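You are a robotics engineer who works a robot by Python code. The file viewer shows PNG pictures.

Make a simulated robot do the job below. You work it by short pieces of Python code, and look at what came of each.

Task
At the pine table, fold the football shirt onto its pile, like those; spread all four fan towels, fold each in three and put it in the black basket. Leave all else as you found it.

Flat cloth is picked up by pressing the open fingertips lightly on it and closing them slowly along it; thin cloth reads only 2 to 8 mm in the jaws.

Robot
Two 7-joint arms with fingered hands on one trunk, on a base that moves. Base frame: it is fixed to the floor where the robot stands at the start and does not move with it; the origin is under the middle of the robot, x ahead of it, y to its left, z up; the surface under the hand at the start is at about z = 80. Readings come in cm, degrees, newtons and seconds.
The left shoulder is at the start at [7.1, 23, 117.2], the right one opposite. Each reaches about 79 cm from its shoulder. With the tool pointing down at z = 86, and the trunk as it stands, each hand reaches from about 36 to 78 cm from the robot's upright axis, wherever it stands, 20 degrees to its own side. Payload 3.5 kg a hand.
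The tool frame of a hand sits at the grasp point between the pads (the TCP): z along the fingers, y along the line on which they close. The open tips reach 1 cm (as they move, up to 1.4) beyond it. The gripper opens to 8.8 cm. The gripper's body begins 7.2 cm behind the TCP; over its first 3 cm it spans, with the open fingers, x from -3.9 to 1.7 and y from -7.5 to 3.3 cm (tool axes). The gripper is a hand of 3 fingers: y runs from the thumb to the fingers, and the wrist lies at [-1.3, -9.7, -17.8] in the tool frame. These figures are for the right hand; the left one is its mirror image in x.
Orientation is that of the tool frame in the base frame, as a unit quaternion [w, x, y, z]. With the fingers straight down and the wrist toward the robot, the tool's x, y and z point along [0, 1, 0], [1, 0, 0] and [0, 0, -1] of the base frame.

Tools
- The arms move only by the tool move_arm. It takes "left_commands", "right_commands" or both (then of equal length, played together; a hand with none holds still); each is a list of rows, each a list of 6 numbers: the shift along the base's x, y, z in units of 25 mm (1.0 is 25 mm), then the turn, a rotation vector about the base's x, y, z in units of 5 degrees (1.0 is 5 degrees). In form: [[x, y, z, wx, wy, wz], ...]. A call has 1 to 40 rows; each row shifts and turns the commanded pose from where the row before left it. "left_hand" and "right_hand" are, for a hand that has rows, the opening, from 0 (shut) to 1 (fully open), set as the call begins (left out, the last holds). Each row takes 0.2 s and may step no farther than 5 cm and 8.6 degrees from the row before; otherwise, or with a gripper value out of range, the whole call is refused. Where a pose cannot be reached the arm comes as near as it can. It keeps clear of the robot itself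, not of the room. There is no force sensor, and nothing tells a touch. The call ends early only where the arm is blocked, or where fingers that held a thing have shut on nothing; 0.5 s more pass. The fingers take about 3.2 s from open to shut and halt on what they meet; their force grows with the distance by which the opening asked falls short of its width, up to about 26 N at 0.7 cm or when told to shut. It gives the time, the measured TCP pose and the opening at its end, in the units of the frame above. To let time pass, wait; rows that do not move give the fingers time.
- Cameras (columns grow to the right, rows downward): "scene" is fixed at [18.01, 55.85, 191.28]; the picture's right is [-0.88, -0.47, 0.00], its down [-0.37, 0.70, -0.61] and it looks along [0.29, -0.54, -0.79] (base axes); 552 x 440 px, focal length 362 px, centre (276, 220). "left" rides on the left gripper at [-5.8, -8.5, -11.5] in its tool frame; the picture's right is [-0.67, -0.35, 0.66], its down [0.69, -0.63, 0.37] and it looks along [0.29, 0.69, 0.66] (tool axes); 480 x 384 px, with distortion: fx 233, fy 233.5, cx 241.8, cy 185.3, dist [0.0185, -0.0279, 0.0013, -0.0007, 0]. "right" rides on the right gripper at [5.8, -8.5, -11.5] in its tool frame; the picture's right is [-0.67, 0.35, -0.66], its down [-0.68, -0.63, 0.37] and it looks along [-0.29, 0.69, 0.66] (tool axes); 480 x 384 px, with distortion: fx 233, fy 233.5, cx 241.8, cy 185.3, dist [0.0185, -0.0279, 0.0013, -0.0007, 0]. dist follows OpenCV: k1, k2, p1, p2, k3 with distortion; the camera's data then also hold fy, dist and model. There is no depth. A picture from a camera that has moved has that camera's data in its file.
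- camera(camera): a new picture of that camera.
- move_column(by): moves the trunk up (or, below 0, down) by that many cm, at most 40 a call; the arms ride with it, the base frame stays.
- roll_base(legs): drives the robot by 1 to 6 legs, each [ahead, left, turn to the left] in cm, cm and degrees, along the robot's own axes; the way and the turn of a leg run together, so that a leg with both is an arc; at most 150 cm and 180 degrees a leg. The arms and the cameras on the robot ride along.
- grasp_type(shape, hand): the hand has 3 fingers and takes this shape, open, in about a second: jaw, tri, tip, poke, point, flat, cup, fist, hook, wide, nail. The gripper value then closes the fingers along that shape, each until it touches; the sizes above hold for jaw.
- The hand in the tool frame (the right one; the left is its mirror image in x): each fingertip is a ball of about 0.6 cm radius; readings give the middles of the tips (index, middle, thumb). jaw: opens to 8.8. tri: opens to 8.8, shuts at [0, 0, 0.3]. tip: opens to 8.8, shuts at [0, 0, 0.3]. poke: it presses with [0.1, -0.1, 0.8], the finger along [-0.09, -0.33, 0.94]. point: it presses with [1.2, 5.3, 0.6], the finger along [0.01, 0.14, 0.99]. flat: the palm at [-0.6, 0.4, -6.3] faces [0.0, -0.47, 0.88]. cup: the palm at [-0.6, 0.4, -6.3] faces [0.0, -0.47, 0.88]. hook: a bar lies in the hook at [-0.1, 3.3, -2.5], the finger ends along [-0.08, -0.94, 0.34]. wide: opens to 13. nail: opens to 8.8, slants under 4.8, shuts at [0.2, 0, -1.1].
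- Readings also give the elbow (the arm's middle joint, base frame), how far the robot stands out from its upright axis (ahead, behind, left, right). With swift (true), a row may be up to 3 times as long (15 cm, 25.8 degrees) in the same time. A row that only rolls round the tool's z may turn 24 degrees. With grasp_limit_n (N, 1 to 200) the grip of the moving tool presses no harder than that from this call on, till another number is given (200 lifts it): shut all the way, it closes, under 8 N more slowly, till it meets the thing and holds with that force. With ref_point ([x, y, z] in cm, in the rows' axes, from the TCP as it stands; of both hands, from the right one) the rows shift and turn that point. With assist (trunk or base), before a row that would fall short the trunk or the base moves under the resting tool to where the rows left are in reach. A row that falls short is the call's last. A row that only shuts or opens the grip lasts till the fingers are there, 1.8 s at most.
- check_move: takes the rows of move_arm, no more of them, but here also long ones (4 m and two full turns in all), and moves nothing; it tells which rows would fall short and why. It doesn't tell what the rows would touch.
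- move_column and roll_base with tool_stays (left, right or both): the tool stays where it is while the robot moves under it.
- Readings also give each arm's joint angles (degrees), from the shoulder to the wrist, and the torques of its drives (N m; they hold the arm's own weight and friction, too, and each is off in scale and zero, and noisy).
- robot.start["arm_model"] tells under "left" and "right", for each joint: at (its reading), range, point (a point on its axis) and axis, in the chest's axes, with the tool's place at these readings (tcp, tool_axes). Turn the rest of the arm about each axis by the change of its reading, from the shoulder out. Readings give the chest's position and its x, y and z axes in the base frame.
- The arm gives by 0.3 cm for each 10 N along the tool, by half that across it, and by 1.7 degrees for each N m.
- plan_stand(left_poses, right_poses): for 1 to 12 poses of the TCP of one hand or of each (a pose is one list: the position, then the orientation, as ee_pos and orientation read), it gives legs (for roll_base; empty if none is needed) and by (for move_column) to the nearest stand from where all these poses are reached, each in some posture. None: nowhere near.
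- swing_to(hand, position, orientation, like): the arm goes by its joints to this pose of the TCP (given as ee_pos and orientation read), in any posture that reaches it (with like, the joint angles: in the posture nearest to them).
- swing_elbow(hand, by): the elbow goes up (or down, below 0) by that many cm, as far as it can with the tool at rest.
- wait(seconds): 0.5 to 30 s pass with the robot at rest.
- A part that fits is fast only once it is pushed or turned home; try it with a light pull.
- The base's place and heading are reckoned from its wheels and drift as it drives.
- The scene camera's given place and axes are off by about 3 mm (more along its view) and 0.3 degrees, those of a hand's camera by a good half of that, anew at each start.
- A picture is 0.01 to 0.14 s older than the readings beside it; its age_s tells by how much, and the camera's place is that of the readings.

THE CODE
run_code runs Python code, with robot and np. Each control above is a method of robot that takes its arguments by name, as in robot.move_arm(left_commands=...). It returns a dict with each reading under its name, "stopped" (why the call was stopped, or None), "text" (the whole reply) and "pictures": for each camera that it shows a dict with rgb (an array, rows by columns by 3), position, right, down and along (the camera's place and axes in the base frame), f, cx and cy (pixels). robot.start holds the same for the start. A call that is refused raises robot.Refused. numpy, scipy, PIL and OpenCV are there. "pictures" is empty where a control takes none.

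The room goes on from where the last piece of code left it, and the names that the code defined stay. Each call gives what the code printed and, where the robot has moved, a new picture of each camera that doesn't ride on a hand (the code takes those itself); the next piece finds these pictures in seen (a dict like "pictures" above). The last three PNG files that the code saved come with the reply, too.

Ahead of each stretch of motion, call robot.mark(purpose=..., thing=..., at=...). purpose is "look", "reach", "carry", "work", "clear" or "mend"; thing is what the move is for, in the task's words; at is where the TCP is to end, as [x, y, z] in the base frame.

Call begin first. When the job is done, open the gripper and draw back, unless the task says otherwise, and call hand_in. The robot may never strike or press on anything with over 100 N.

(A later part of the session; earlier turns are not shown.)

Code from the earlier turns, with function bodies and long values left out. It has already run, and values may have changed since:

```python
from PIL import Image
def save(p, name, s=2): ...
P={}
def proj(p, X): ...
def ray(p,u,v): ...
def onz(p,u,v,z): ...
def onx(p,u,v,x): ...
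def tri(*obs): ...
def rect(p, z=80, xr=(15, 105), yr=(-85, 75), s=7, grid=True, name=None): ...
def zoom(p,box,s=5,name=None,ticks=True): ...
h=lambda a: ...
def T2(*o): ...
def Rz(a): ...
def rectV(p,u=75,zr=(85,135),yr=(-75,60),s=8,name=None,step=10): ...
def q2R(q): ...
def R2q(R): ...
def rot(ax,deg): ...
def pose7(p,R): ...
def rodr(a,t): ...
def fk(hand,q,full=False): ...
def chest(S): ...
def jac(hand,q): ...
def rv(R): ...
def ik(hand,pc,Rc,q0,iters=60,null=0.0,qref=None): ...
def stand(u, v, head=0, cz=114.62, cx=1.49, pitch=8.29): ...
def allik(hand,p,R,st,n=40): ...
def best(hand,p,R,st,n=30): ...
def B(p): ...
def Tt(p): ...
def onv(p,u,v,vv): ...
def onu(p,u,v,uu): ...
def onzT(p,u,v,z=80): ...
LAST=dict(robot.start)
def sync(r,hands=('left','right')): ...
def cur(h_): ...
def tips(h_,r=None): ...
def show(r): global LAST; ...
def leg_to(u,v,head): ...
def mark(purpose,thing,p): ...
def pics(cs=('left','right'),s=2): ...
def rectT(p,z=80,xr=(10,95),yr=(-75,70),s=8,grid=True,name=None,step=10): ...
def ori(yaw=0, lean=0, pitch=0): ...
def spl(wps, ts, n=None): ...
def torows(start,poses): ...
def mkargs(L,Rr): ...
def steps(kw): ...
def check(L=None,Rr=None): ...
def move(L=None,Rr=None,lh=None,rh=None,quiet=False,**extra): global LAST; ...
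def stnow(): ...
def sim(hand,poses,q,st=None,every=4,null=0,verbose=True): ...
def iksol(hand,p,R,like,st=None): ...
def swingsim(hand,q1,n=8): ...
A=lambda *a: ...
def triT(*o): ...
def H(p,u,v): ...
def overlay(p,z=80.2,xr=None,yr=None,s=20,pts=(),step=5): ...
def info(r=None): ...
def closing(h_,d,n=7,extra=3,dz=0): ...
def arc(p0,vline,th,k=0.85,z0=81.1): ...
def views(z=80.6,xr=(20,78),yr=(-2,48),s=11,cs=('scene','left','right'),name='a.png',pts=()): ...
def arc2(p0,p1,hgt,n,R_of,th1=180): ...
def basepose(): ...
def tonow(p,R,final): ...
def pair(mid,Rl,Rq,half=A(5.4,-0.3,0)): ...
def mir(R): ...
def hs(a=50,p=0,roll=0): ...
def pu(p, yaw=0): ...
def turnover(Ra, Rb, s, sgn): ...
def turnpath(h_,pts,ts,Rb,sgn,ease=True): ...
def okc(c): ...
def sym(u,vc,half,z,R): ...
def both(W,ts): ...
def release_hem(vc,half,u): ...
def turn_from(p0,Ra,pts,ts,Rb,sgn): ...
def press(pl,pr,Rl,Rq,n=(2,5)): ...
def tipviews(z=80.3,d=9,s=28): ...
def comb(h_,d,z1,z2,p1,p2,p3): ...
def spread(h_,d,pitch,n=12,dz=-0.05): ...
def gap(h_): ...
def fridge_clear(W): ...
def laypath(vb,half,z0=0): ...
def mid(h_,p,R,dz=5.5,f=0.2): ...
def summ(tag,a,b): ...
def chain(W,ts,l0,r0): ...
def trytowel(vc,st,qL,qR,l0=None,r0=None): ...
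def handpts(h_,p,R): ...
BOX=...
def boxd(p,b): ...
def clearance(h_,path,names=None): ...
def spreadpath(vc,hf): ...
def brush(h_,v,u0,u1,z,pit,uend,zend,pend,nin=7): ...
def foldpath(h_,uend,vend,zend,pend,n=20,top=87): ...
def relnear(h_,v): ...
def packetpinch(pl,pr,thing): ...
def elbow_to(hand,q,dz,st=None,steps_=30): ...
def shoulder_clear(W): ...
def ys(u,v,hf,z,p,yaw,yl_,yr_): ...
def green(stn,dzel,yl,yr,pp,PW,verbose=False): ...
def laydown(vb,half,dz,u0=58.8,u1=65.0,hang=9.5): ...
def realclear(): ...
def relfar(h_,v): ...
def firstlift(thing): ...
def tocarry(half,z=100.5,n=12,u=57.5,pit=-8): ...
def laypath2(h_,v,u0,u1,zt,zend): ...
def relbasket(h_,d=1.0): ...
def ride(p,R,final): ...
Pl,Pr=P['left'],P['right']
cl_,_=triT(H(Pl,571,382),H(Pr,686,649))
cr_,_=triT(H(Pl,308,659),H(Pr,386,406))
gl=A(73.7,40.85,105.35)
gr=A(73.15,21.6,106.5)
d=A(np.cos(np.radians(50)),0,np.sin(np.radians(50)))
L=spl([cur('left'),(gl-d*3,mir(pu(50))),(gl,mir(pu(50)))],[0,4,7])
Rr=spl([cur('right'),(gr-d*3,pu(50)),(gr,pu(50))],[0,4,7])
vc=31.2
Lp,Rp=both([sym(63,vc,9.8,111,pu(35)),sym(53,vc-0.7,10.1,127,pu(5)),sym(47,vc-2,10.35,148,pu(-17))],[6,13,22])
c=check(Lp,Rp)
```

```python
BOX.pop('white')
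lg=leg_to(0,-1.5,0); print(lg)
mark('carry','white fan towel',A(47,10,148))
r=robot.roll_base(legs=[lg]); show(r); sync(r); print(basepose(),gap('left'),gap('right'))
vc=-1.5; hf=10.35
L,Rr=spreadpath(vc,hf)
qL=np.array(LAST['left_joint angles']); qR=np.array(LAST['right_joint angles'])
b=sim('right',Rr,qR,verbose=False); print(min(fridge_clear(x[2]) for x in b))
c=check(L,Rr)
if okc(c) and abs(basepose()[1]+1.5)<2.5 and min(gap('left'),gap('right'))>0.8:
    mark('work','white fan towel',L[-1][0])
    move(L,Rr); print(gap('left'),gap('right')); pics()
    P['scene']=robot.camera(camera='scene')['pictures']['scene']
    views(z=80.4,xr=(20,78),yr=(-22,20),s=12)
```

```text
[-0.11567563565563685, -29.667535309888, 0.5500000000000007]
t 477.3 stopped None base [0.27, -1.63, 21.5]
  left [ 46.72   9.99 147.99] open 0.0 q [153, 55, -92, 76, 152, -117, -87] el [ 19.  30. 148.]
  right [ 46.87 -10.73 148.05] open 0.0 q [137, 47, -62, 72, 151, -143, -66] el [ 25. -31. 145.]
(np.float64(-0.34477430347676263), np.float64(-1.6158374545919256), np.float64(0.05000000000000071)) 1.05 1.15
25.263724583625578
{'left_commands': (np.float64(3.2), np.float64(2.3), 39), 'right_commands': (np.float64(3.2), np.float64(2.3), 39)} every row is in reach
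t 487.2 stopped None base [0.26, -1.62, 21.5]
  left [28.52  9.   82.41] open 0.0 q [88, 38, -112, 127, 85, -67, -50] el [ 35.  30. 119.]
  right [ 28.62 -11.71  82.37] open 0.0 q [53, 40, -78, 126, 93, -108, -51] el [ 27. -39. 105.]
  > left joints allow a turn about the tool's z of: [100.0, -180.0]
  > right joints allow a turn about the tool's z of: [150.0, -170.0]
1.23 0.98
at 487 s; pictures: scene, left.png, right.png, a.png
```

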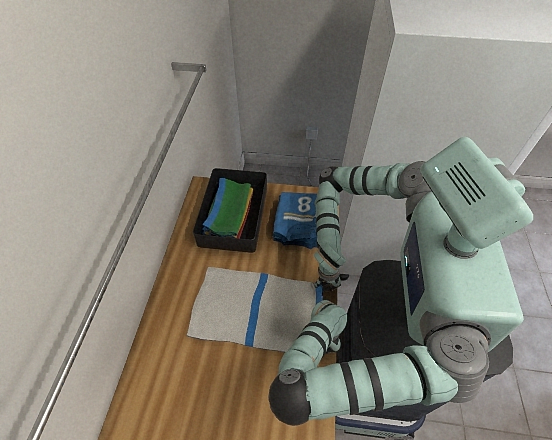

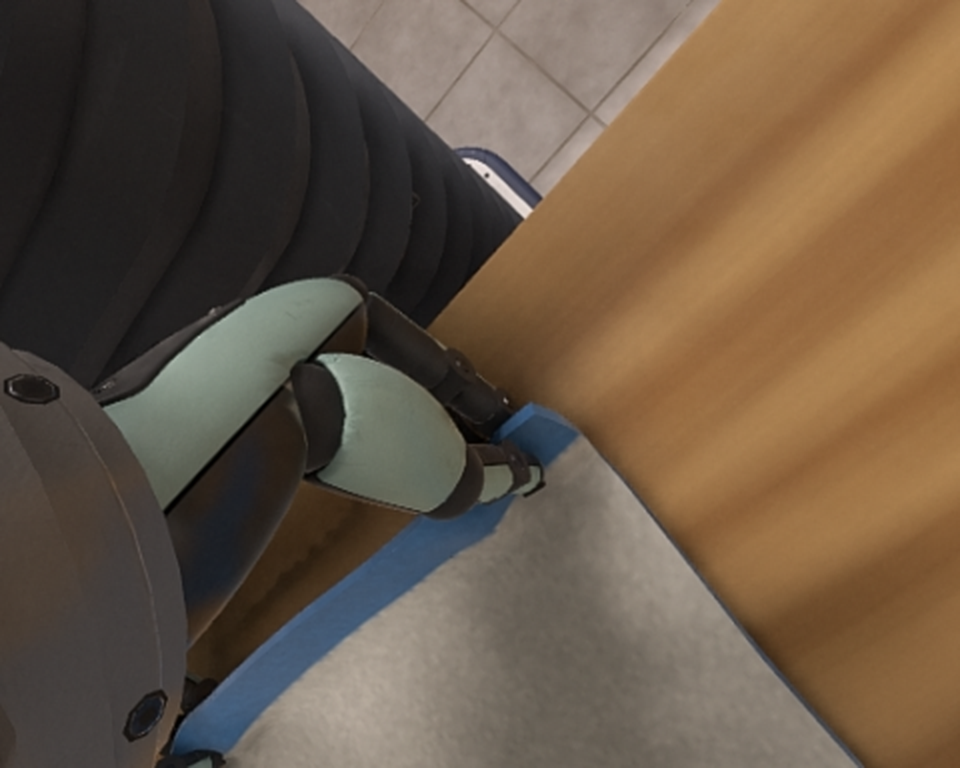

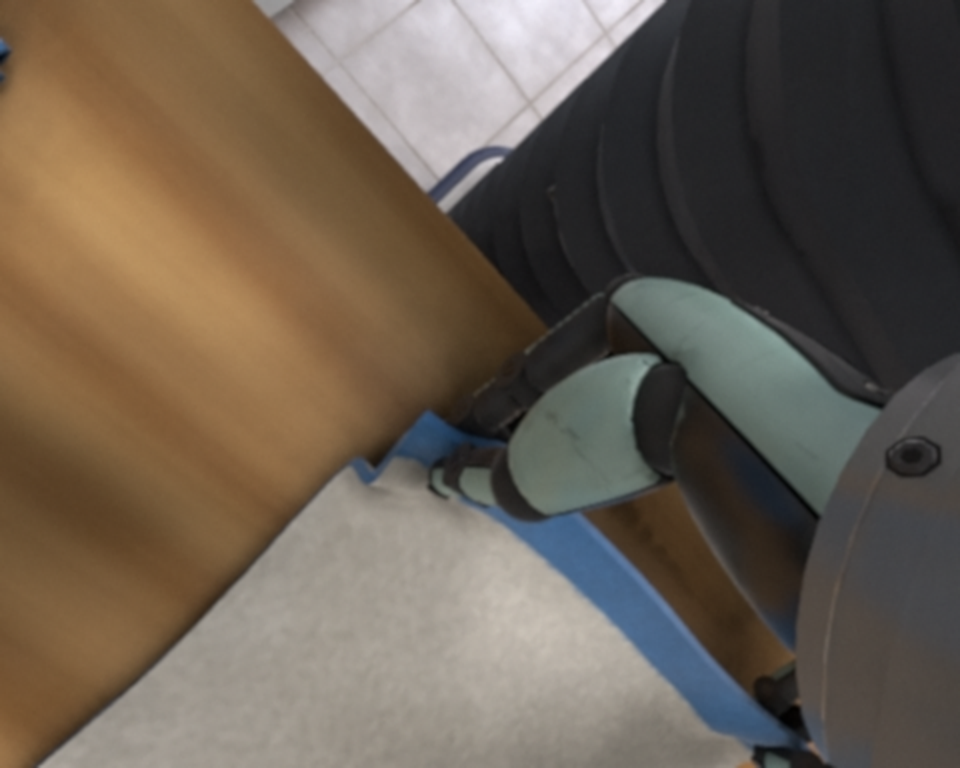

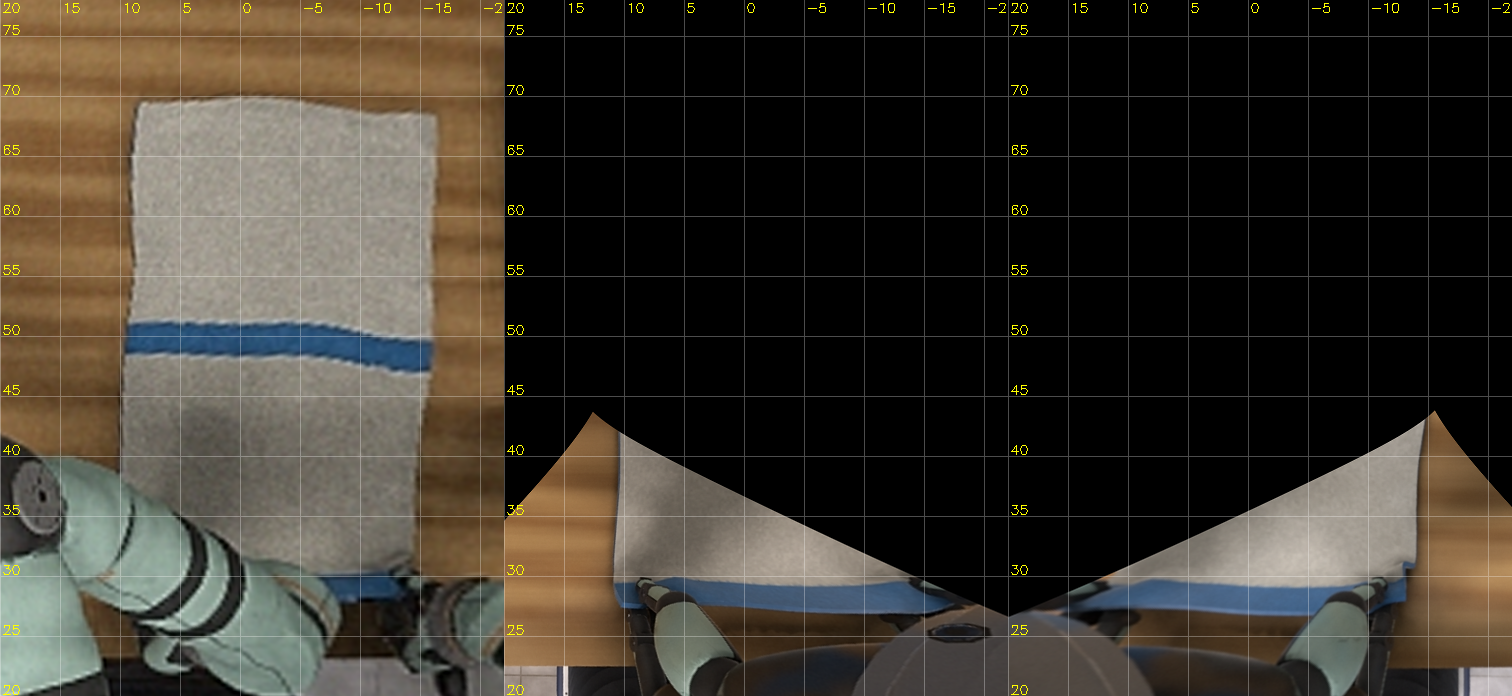

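```python
L0,R0_=release_hem(vc,hf,28.6)
L1=turn_from(*L0[-1],[A(44,9.3,93),A(65.5,6.7,85)],[12,27],ori(0),-1)
R1=turn_from(*R0_[-1],[A(44,-13.2,93),A(64.7,-13.8,85)],[12,27],ori(0),1)
print(clearance('right',R1))
c=check(L0+L1,R0_+R1)
if okc(c):
    mark('clear','white fan towel',L0[-1][0])
    move(L0,R0_,lh=0.25,rh=0.25,quiet=True)
    mark('reach','white fan towel',L1[-1][0])
    move(L1,R1,lh=0.43,rh=0.43); pics(); info()
    P['scene']=robot.camera(camera='scene')['pictures']['scene']
    views(z=80.4,xr=(20,78),yr=(-22,20),s=12,pts=list(tips('left'))+list(tips('right')),name='b.png'); tipviews(z=80.3,d=7,s=36)
```

```text
{'table': (np.float64(3.9), 26, 0)}
{'left_commands': (np.float64(2.6), np.float64(6.9), 35), 'right_commands': (np.float64(2.6), np.float64(6.9), 35)} every row is in reach
t 497.2 stopped None base [0.26, -1.62, 21.5]
  left [65.49  6.83 84.94] open 3.78 q [89, 24, -108, 55, 78, -44, 85] el [ 36.  23. 117.]
  right [ 64.75 -13.64  84.91] open 3.71 q [65, 29, -61, 62, 55, -67, 71] el [ 32. -32. 108.]
  > left joints allow a turn about the tool's z of: [20.0, -40.0]
  > right joints allow a turn about the tool's z of: [50.0, -60.0]
   left cmd [65.5  6.7 85. ] tips [[68.01, 6.34, 84.63], [67.94, 7.66, 84.64], [62.99, 6.87, 84.69]] tq [16.96, 4.68, 3.43, -1.01, -0.16, 0.1, -0.04]
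   right cmd [ 64.7 -13.8  85. ] tips [[67.17, -13.13, 84.63], [67.3, -14.55, 84.58], [62.19, -13.6, 84.74]] tq [14.84, 4.05, 4.71, 2.65, -0.23, 0.07, 0.06]
at 497 s; pictures: scene, right.png, b.png, a.png
```

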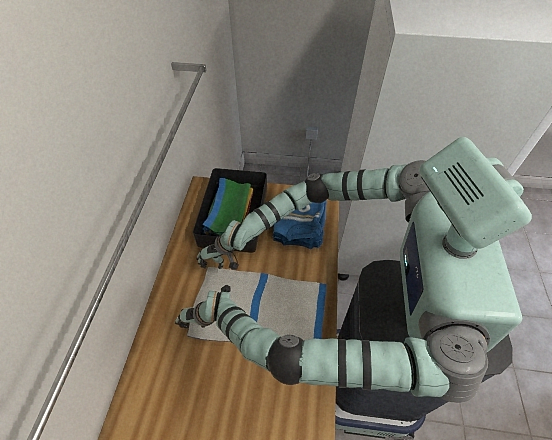

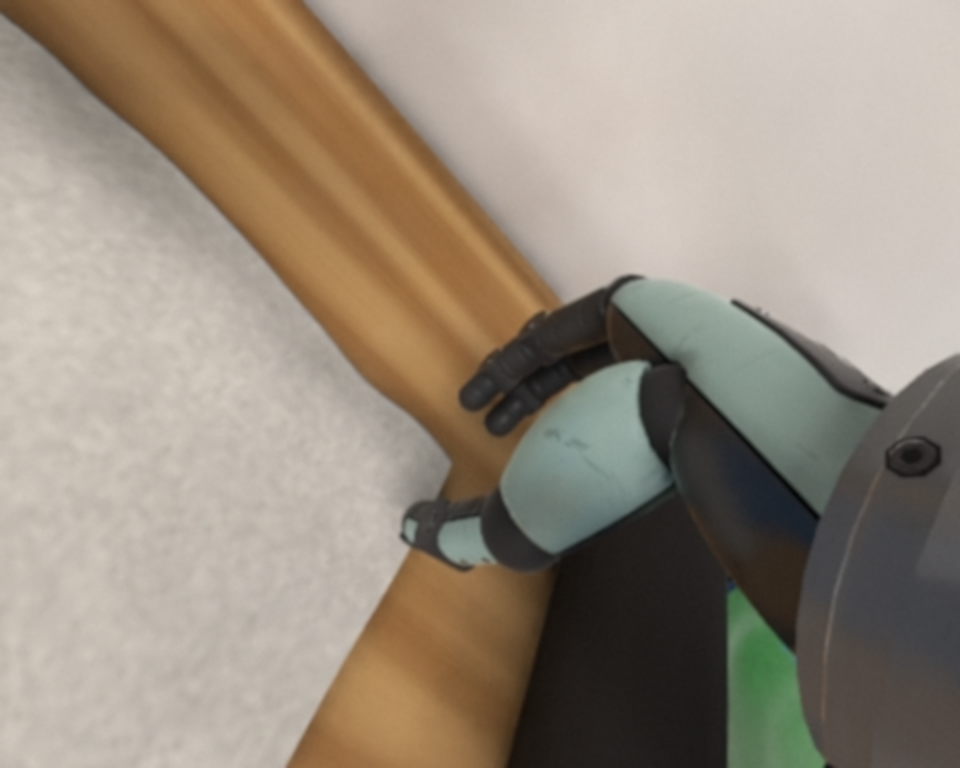

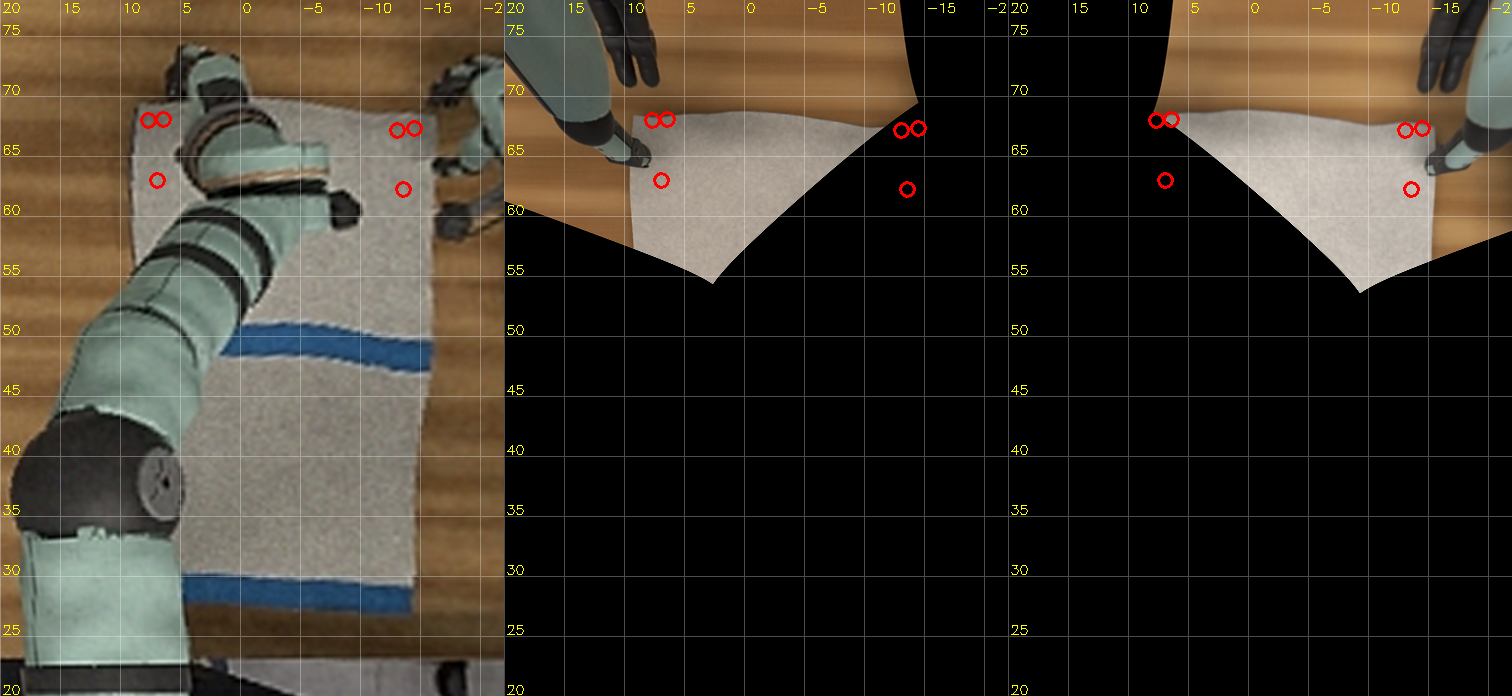

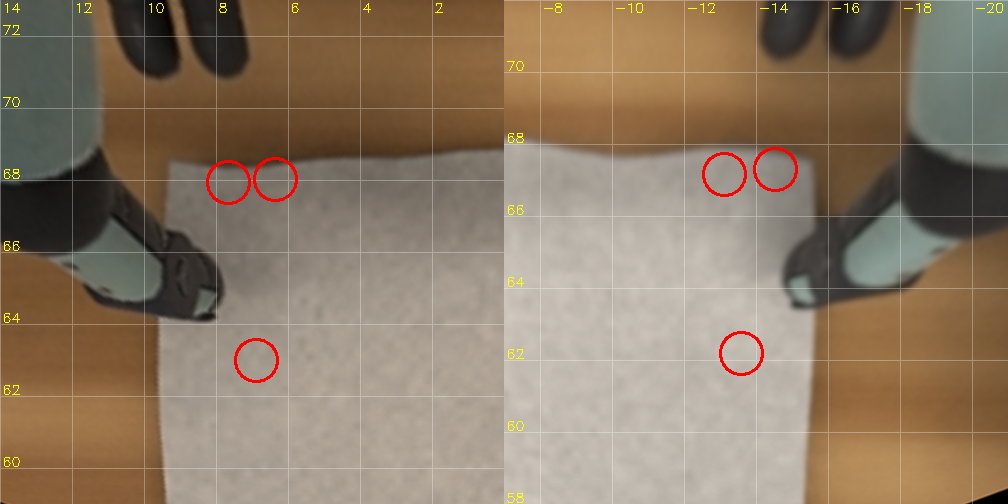

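```python
sync(LAST)
pl=A(65.45,7.3,80.95); pr=A(64.85,-13.5,80.95)
L,Rr=press(pl,pr,ori(0),ori(0),n=(3,6))
mark('reach','white fan towel',pl)
move(L,Rr,quiet=True); info()
mark('work','white fan towel',A(45.2,8.1,84))
move(closing('left',-1.65,7,3),closing('right',-1.65,7,3),lh=0,rh=0,quiet=True); print(gap('left'),gap('right'))
if min(gap('left'),gap('right'))>1.15:
    L=foldpath('left',45.2,8.1,84.0,-50); Rr=foldpath('right',44.9,-12.7,84.0,-50)
    c=check(L,Rr)
    if okc(c): move(L,Rr); print(gap('left'),gap('right'))
pics(); P['scene']=robot.camera(camera='scene')['pictures']['scene']; Image.fromarray(overlay(P['scene'],z=81,xr=(22,62),yr=(-20,14),s=22,step=2)).save('a.png')
```

```text
left cmd [65.45  7.3  80.95] tips [[67.92, 6.83, 80.95], [67.84, 8.15, 80.95], [62.9, 7.31, 80.95]] tq [12.76, 2.9, 2.49, -0.99, 0.16, -0.07, -0.12]
   right cmd [ 64.85 -13.5   80.95] tips [[67.27, -12.97, 80.95], [67.4, -14.39, 80.9], [62.29, -13.44, 81.06]] tq [12.22, 2.48, 2.63, 1.69, 0.17, -0.01, 0.0]
1.24 1.31
{'left_commands': (np.float64(1.3), np.float64(3.4), 20), 'right_commands': (np.float64(1.3), np.float64(3.4), 20)} every row is in reach
t 505.7 stopped None base [0.26, -1.62, 21.5]
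  left [45.09  8.05 84.09] open 0.0 q [49, 36, -97, 106, -7, -115, 152] el [ 26.  35. 102.]
  right [ 44.86 -12.71  84.05] open 0.0 q [26, 36, -72, 108, -33, -89, 126] el [ 16. -40.  96.]
  > left joints allow a turn about the tool's z of: [150.0, -80.0]
  > right joints allow a turn about the tool's z of: [80.0, -150.0]
1.18 0.85
at 506 s; pictures: scene, left.png, right.png, a.png
```

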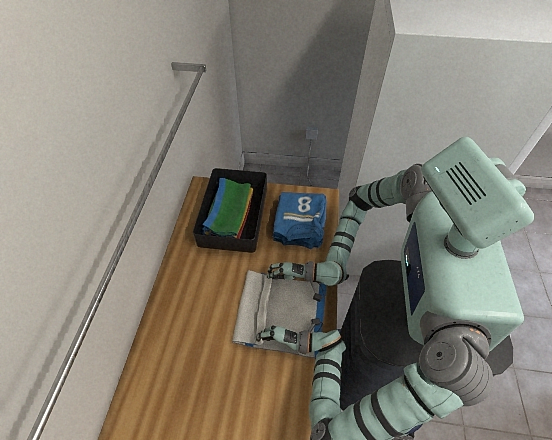

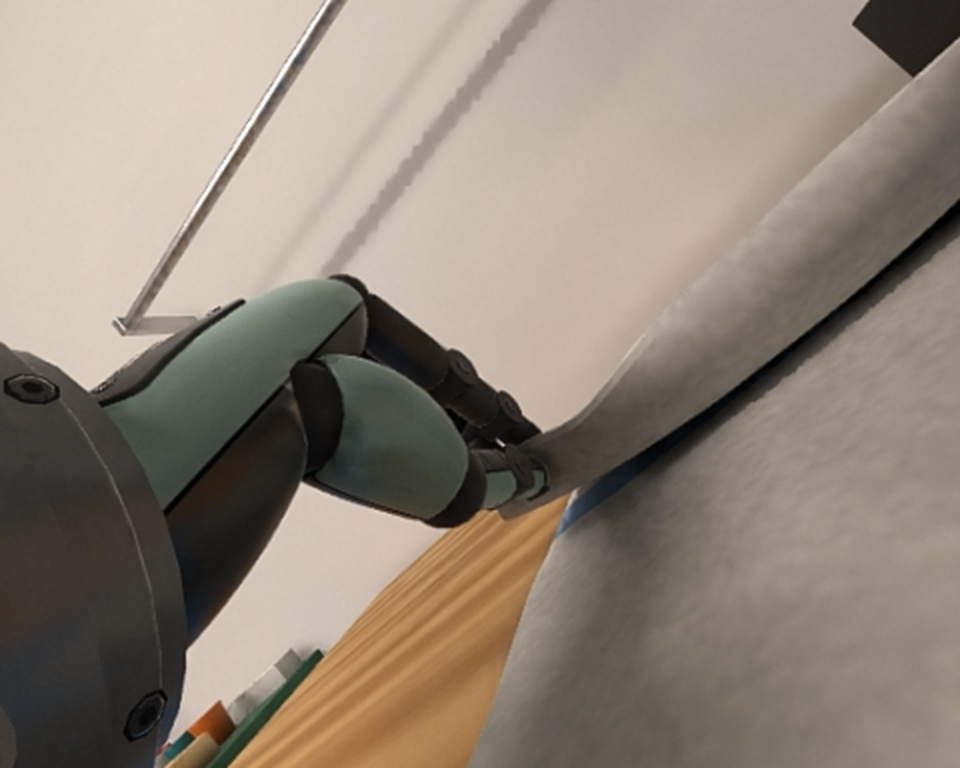

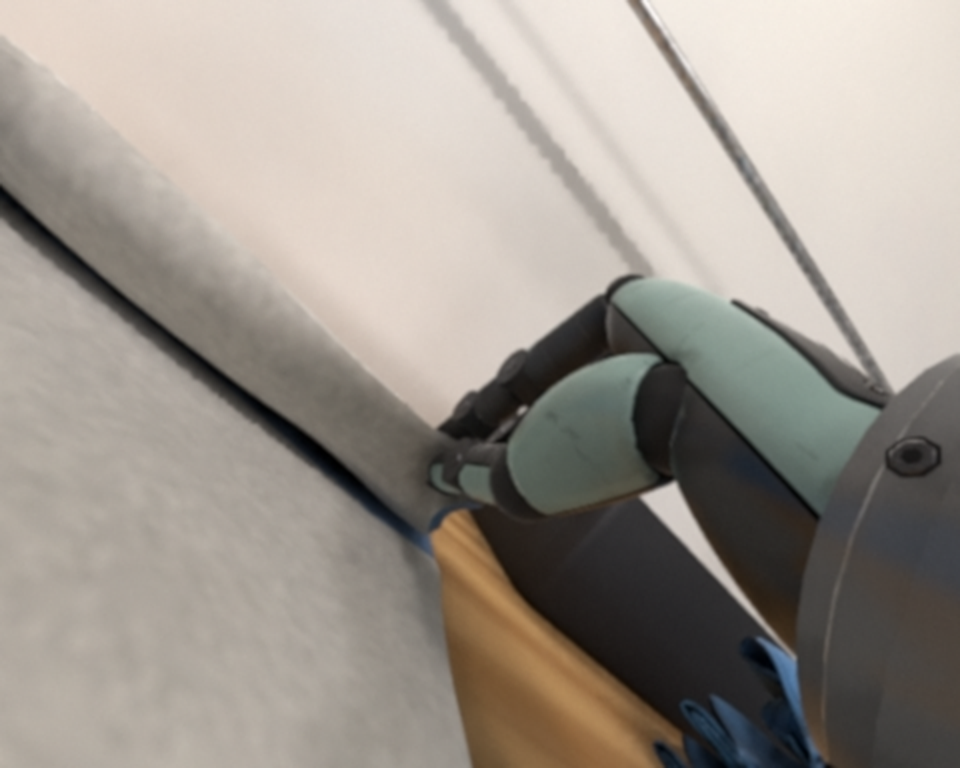

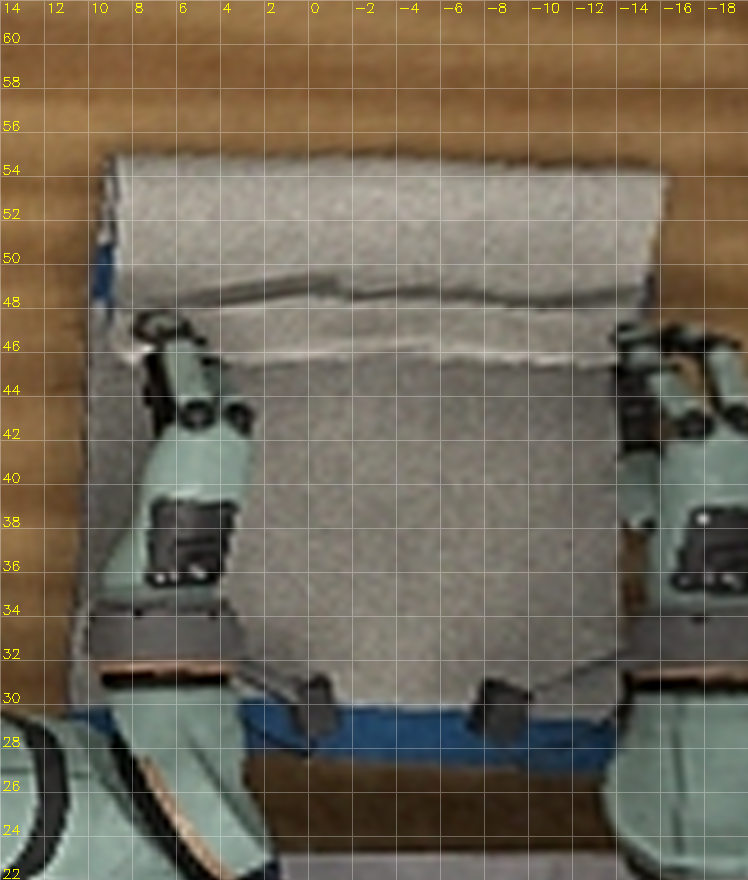

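```python
mark('clear','white fan towel',A(44.7,7,86))
L=relfar('left',7.0); Rr=relfar('right',-11.6)
move(L,Rr,lh=0.44,rh=0.44); pics()
P['scene']=robot.camera(camera='scene')['pictures']['scene']; views(z=81,xr=(22,60),yr=(-20,14),s=16)
```

```text
t 508.2 stopped None base [0.26, -1.62, 21.5]
  left [44.67  7.02 86.03] open 3.82 q [61, 43, -80, 117, 49, -99, 125] el [ 30.  36. 109.]
  right [ 44.42 -11.66  86.04] open 3.74 q [32, 32, -48, 118, 39, -106, 96] el [ 20. -38.  97.]
  > left joints allow a turn about the tool's z of: [240.0, -70.0]
  > right joints allow a turn about the tool's z of: [60.0, -310.0]
at 508 s; pictures: scene, left.png, right.png, a.png
```

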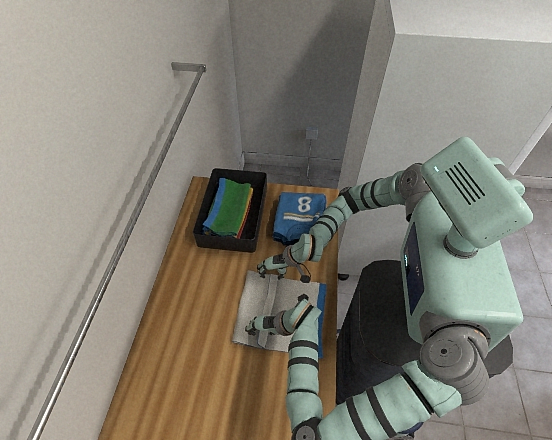

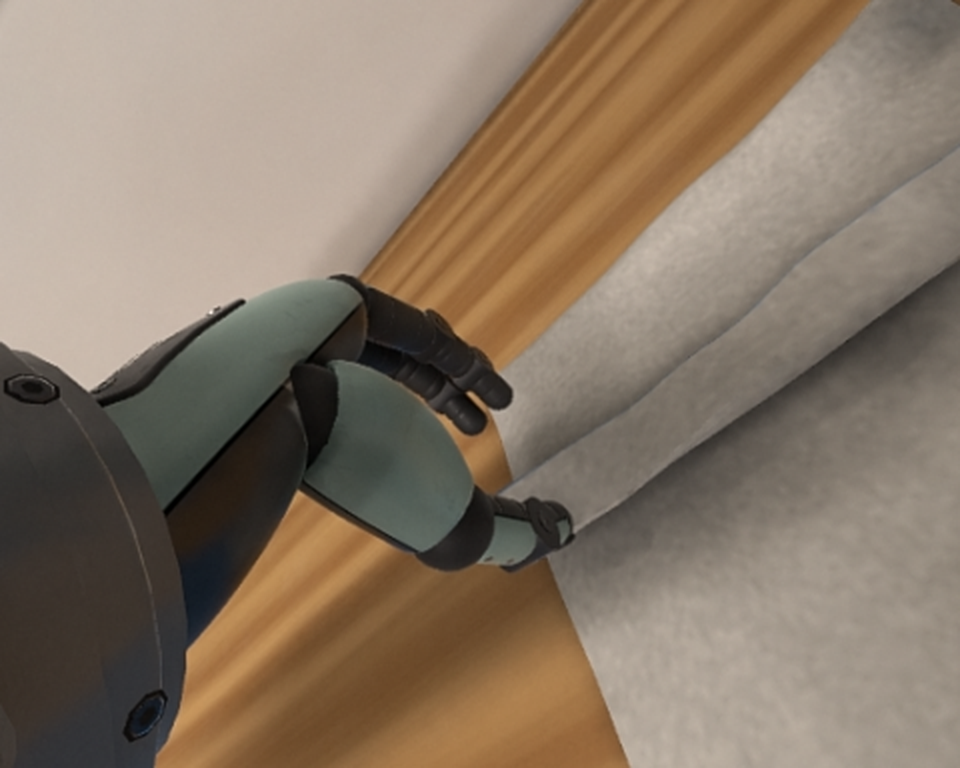

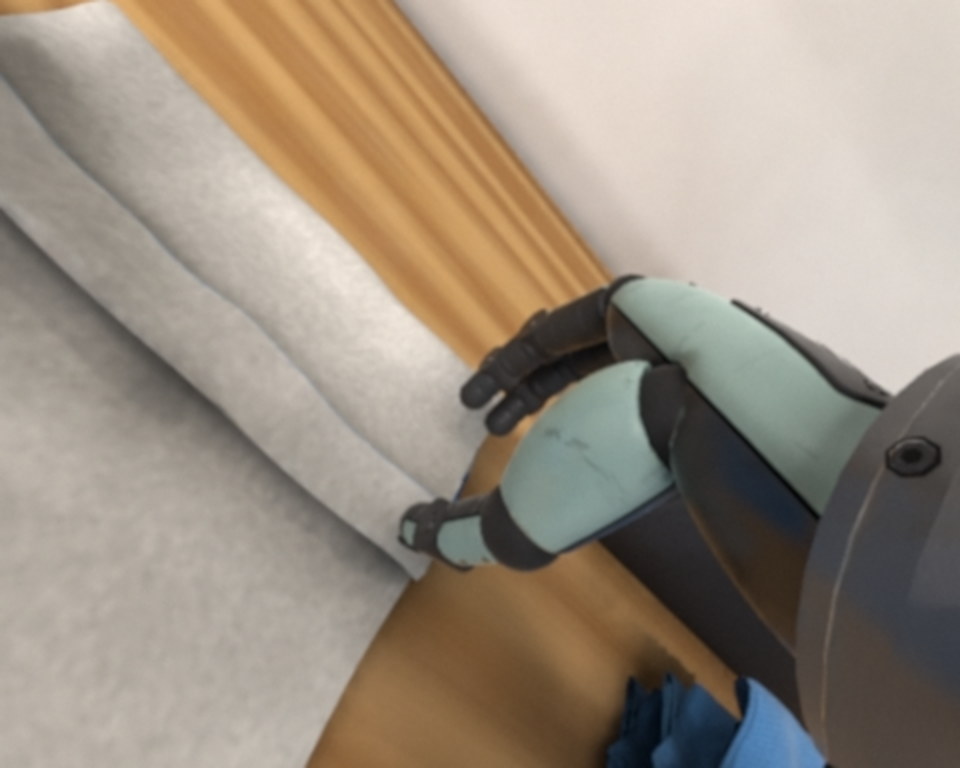

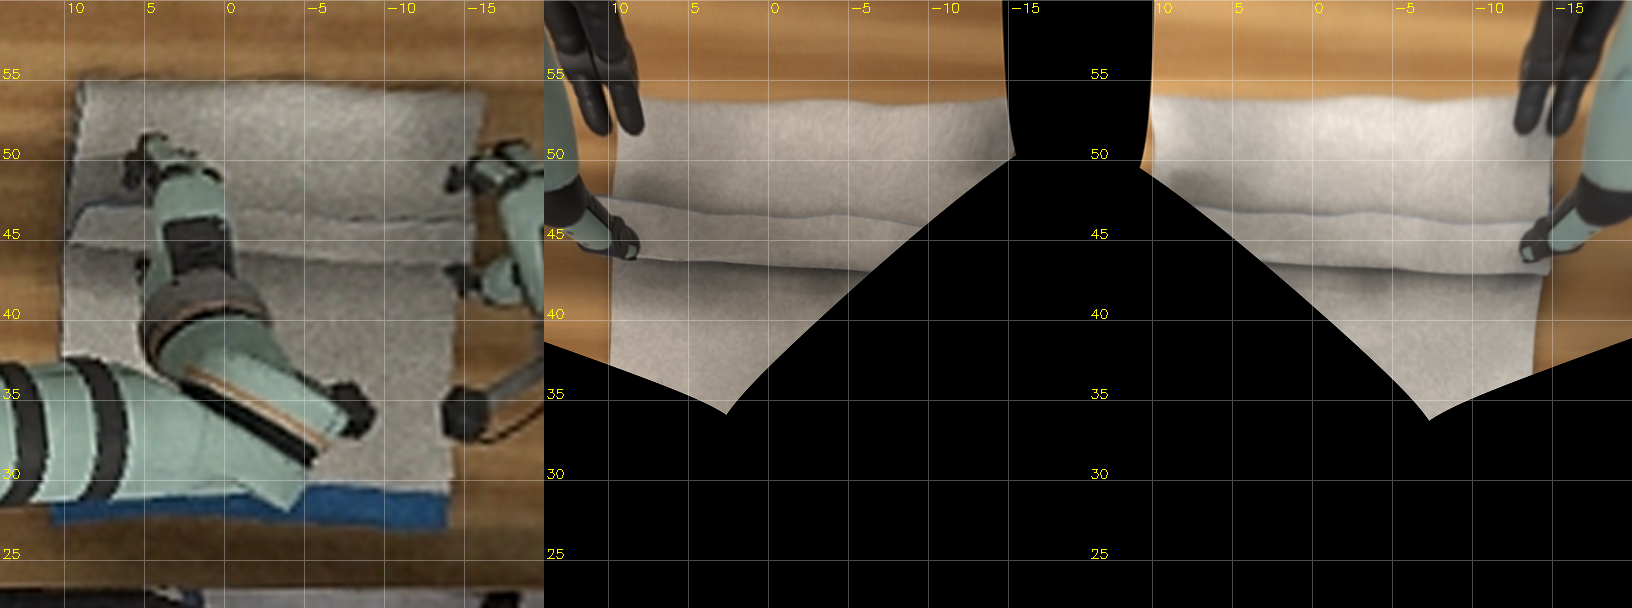

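```python
L=brush('left',6.6,45.9,37,82.5,12,33.5,84.3,5,nin=4); Rr=brush('right',-11.3,45.2,36.5,82.5,12,33.5,84.3,5,nin=4)
c=check(L,Rr)
if okc(c):
    mark('work','white fan towel',L[-1][0])
    move(L[:7],Rr[:7],quiet=True); info()
    dzl=np.clip(81.7-tips('left')[:2,2].mean(),-0.2,0.2); dzr=np.clip(81.7-tips('right')[:2,2].mean(),-0.2,0.2); print(dzl,dzr)
    move([(p+A(0,0,dzl),R) for p,R in L[7:]],[(p+A(0,0,dzr),R) for p,R in Rr[7:]]); pics()
    P['scene']=robot.camera(camera='scene')['pictures']['scene']; views(z=80.6,xr=(22,60),yr=(-20,14),s=16)
```

```text
{'left_commands': (np.float64(1.5), np.float64(4.2), 20), 'right_commands': (np.float64(1.3), np.float64(4.2), 20)} every row is in reach
   left cmd [45.9  6.6 82.5] tips [[48.2, 6.08, 81.77], [48.17, 7.51, 81.75], [43.26, 6.6, 82.72]] tq [12.46, 2.64, 5.0, 2.21, -0.31, -0.05, 0.01]
   right cmd [ 45.2 -11.3  82.5] tips [[47.65, -10.88, 81.72], [47.53, -12.37, 81.73], [42.53, -11.37, 82.84]] tq [10.03, 2.22, 3.98, 4.37, -0.21, 0.01, 0.04]
-0.05956178764695608 -0.023209510066578787
t 513.1 stopped None base [0.26, -1.62, 21.5]
  left [33.44  6.59 84.34] open 3.82 q [58, 42, -85, 131, 59, -113, 140] el [ 29.  36. 107.]
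  right [ 33.45 -11.31  84.35] open 3.74 q [23, 31, -51, 131, 49, -124, 107] el [ 15. -38.  94.]
  > left joints allow a turn about the tool's z of: [90.0, -20.0]
  > right joints allow a turn about the tool's z of: [50.0, -320.0]
at 513 s; pictures: scene, left.png, right.png, a.png
```

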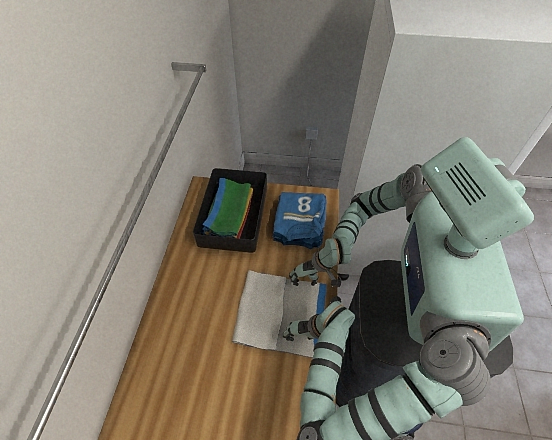

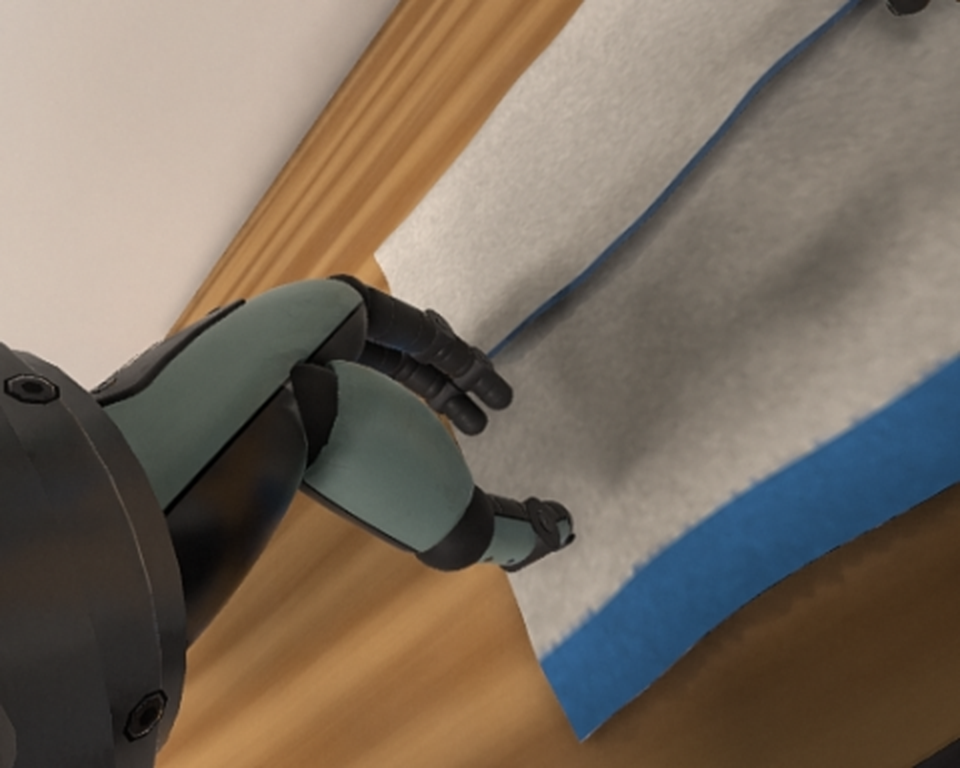

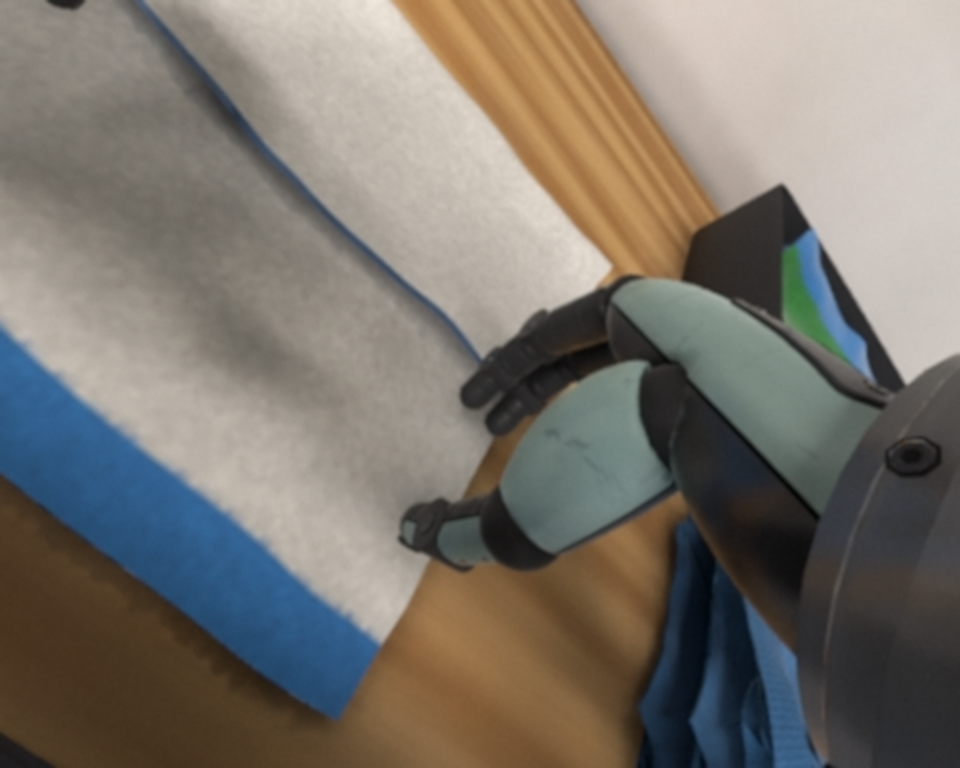

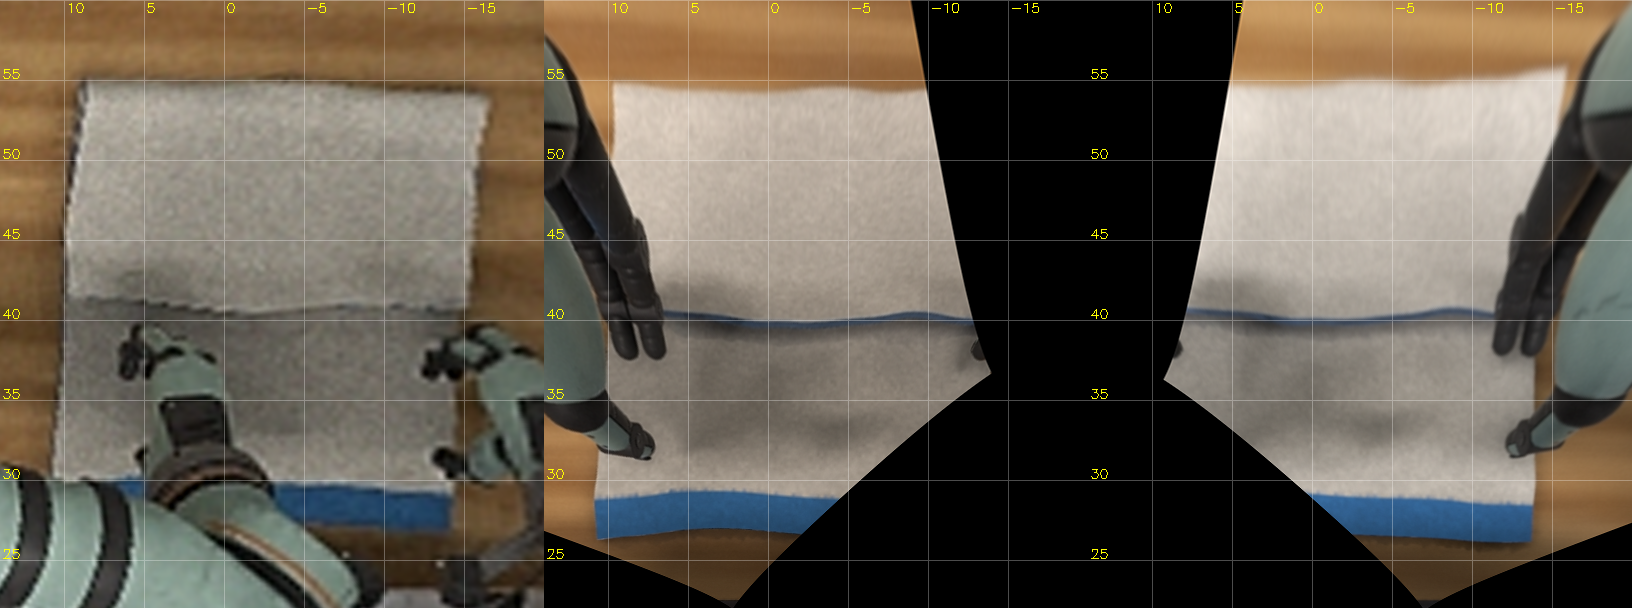

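```python
print(onzT(P['left'],h(581),h(743),80.3).round(2),onzT(P['right'],h(338),h(720),80.3).round(2),onzT(P['left'],h(630),h(700),80.3).round(2),onzT(P['right'],h(290),h(690),80.3).round(2))
pl=A(29.55,8.7,80.95); pr=A(29.3,-11.7,80.95)
L=spl([cur('left'),(pl+A(0.3,-0.2,1.8),ori(0)),(pl,ori(0))],[0,4,8]); Rr=spl([cur('right'),(pr+A(0.3,0,1.8),ori(0)),(pr,ori(0))],[0,4,8])
c=check(L,Rr)
if okc(c):
    mark('reach','white fan towel',pl)
    move(L,Rr,quiet=True); info()
    mark('work','white fan towel',A(48.4,7.7,84))
    move(closing('left',1.65,7,3),closing('right',1.65,7,3),lh=0,rh=0,quiet=True); print(gap('left'),gap('right'))
    if min(gap('left'),gap('right'))>1.15:
        L=foldpath('left',48.4,7.6,84.0,50); Rr=foldpath('right',48.2,-12.8,84.0,50)
        c=check(L,Rr)
        if okc(c): move(L,Rr); print(gap('left'),gap('right'))
    pics(); P['scene']=robot.camera(camera='scene')['pictures']['scene']; views(z=81,xr=(24,60),yr=(-20,14),s=16)
```

```text
[26.28 10.87 80.3 ] [ 26.21 -13.85  80.3 ] [26.55  8.64 80.3 ] [ 26.2  -11.99  80.3 ]
{'left_commands': (np.float64(1.5), np.float64(1.3), 8), 'right_commands': (np.float64(1.4), np.float64(1.3), 8)} every row is in reach
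   left cmd [29.55  8.7  80.95] tips [[32.11, 8.21, 80.9], [31.94, 9.6, 80.89], [26.86, 8.66, 81.01]] tq [6.94, 2.8, 2.17, 2.95, 0.39, 0.19, -0.08]
   right cmd [ 29.3  -11.7   80.95] tips [[31.81, -11.26, 80.88], [31.81, -12.77, 80.94], [26.57, -11.74, 80.91]] tq [3.32, 1.96, 0.81, 2.77, 0.38, 0.14, -0.05]
1.32 1.39
{'left_commands': (np.float64(1.3), np.float64(3.4), 20), 'right_commands': (np.float64(1.3), np.float64(3.4), 20)} every row is in reach
t 522.8 stopped None base [0.26, -1.62, 21.5]
  left [48.4   7.62 84.08] open 0.0 q [73, 26, -74, 57, 118, -102, 76] el [ 34.  27. 111.]
  right [ 48.2  -12.81  84.07] open 0.0 q [56, 17, -34, 59, 97, -132, 83] el [ 30. -28. 103.]
  > left joints allow a turn about the tool's z of: [60.0, -50.0]
  > right joints allow a turn about the tool's z of: [50.0, -60.0]
1.13 1.3
at 523 s; pictures: scene, left.png, right.png, a.png
```

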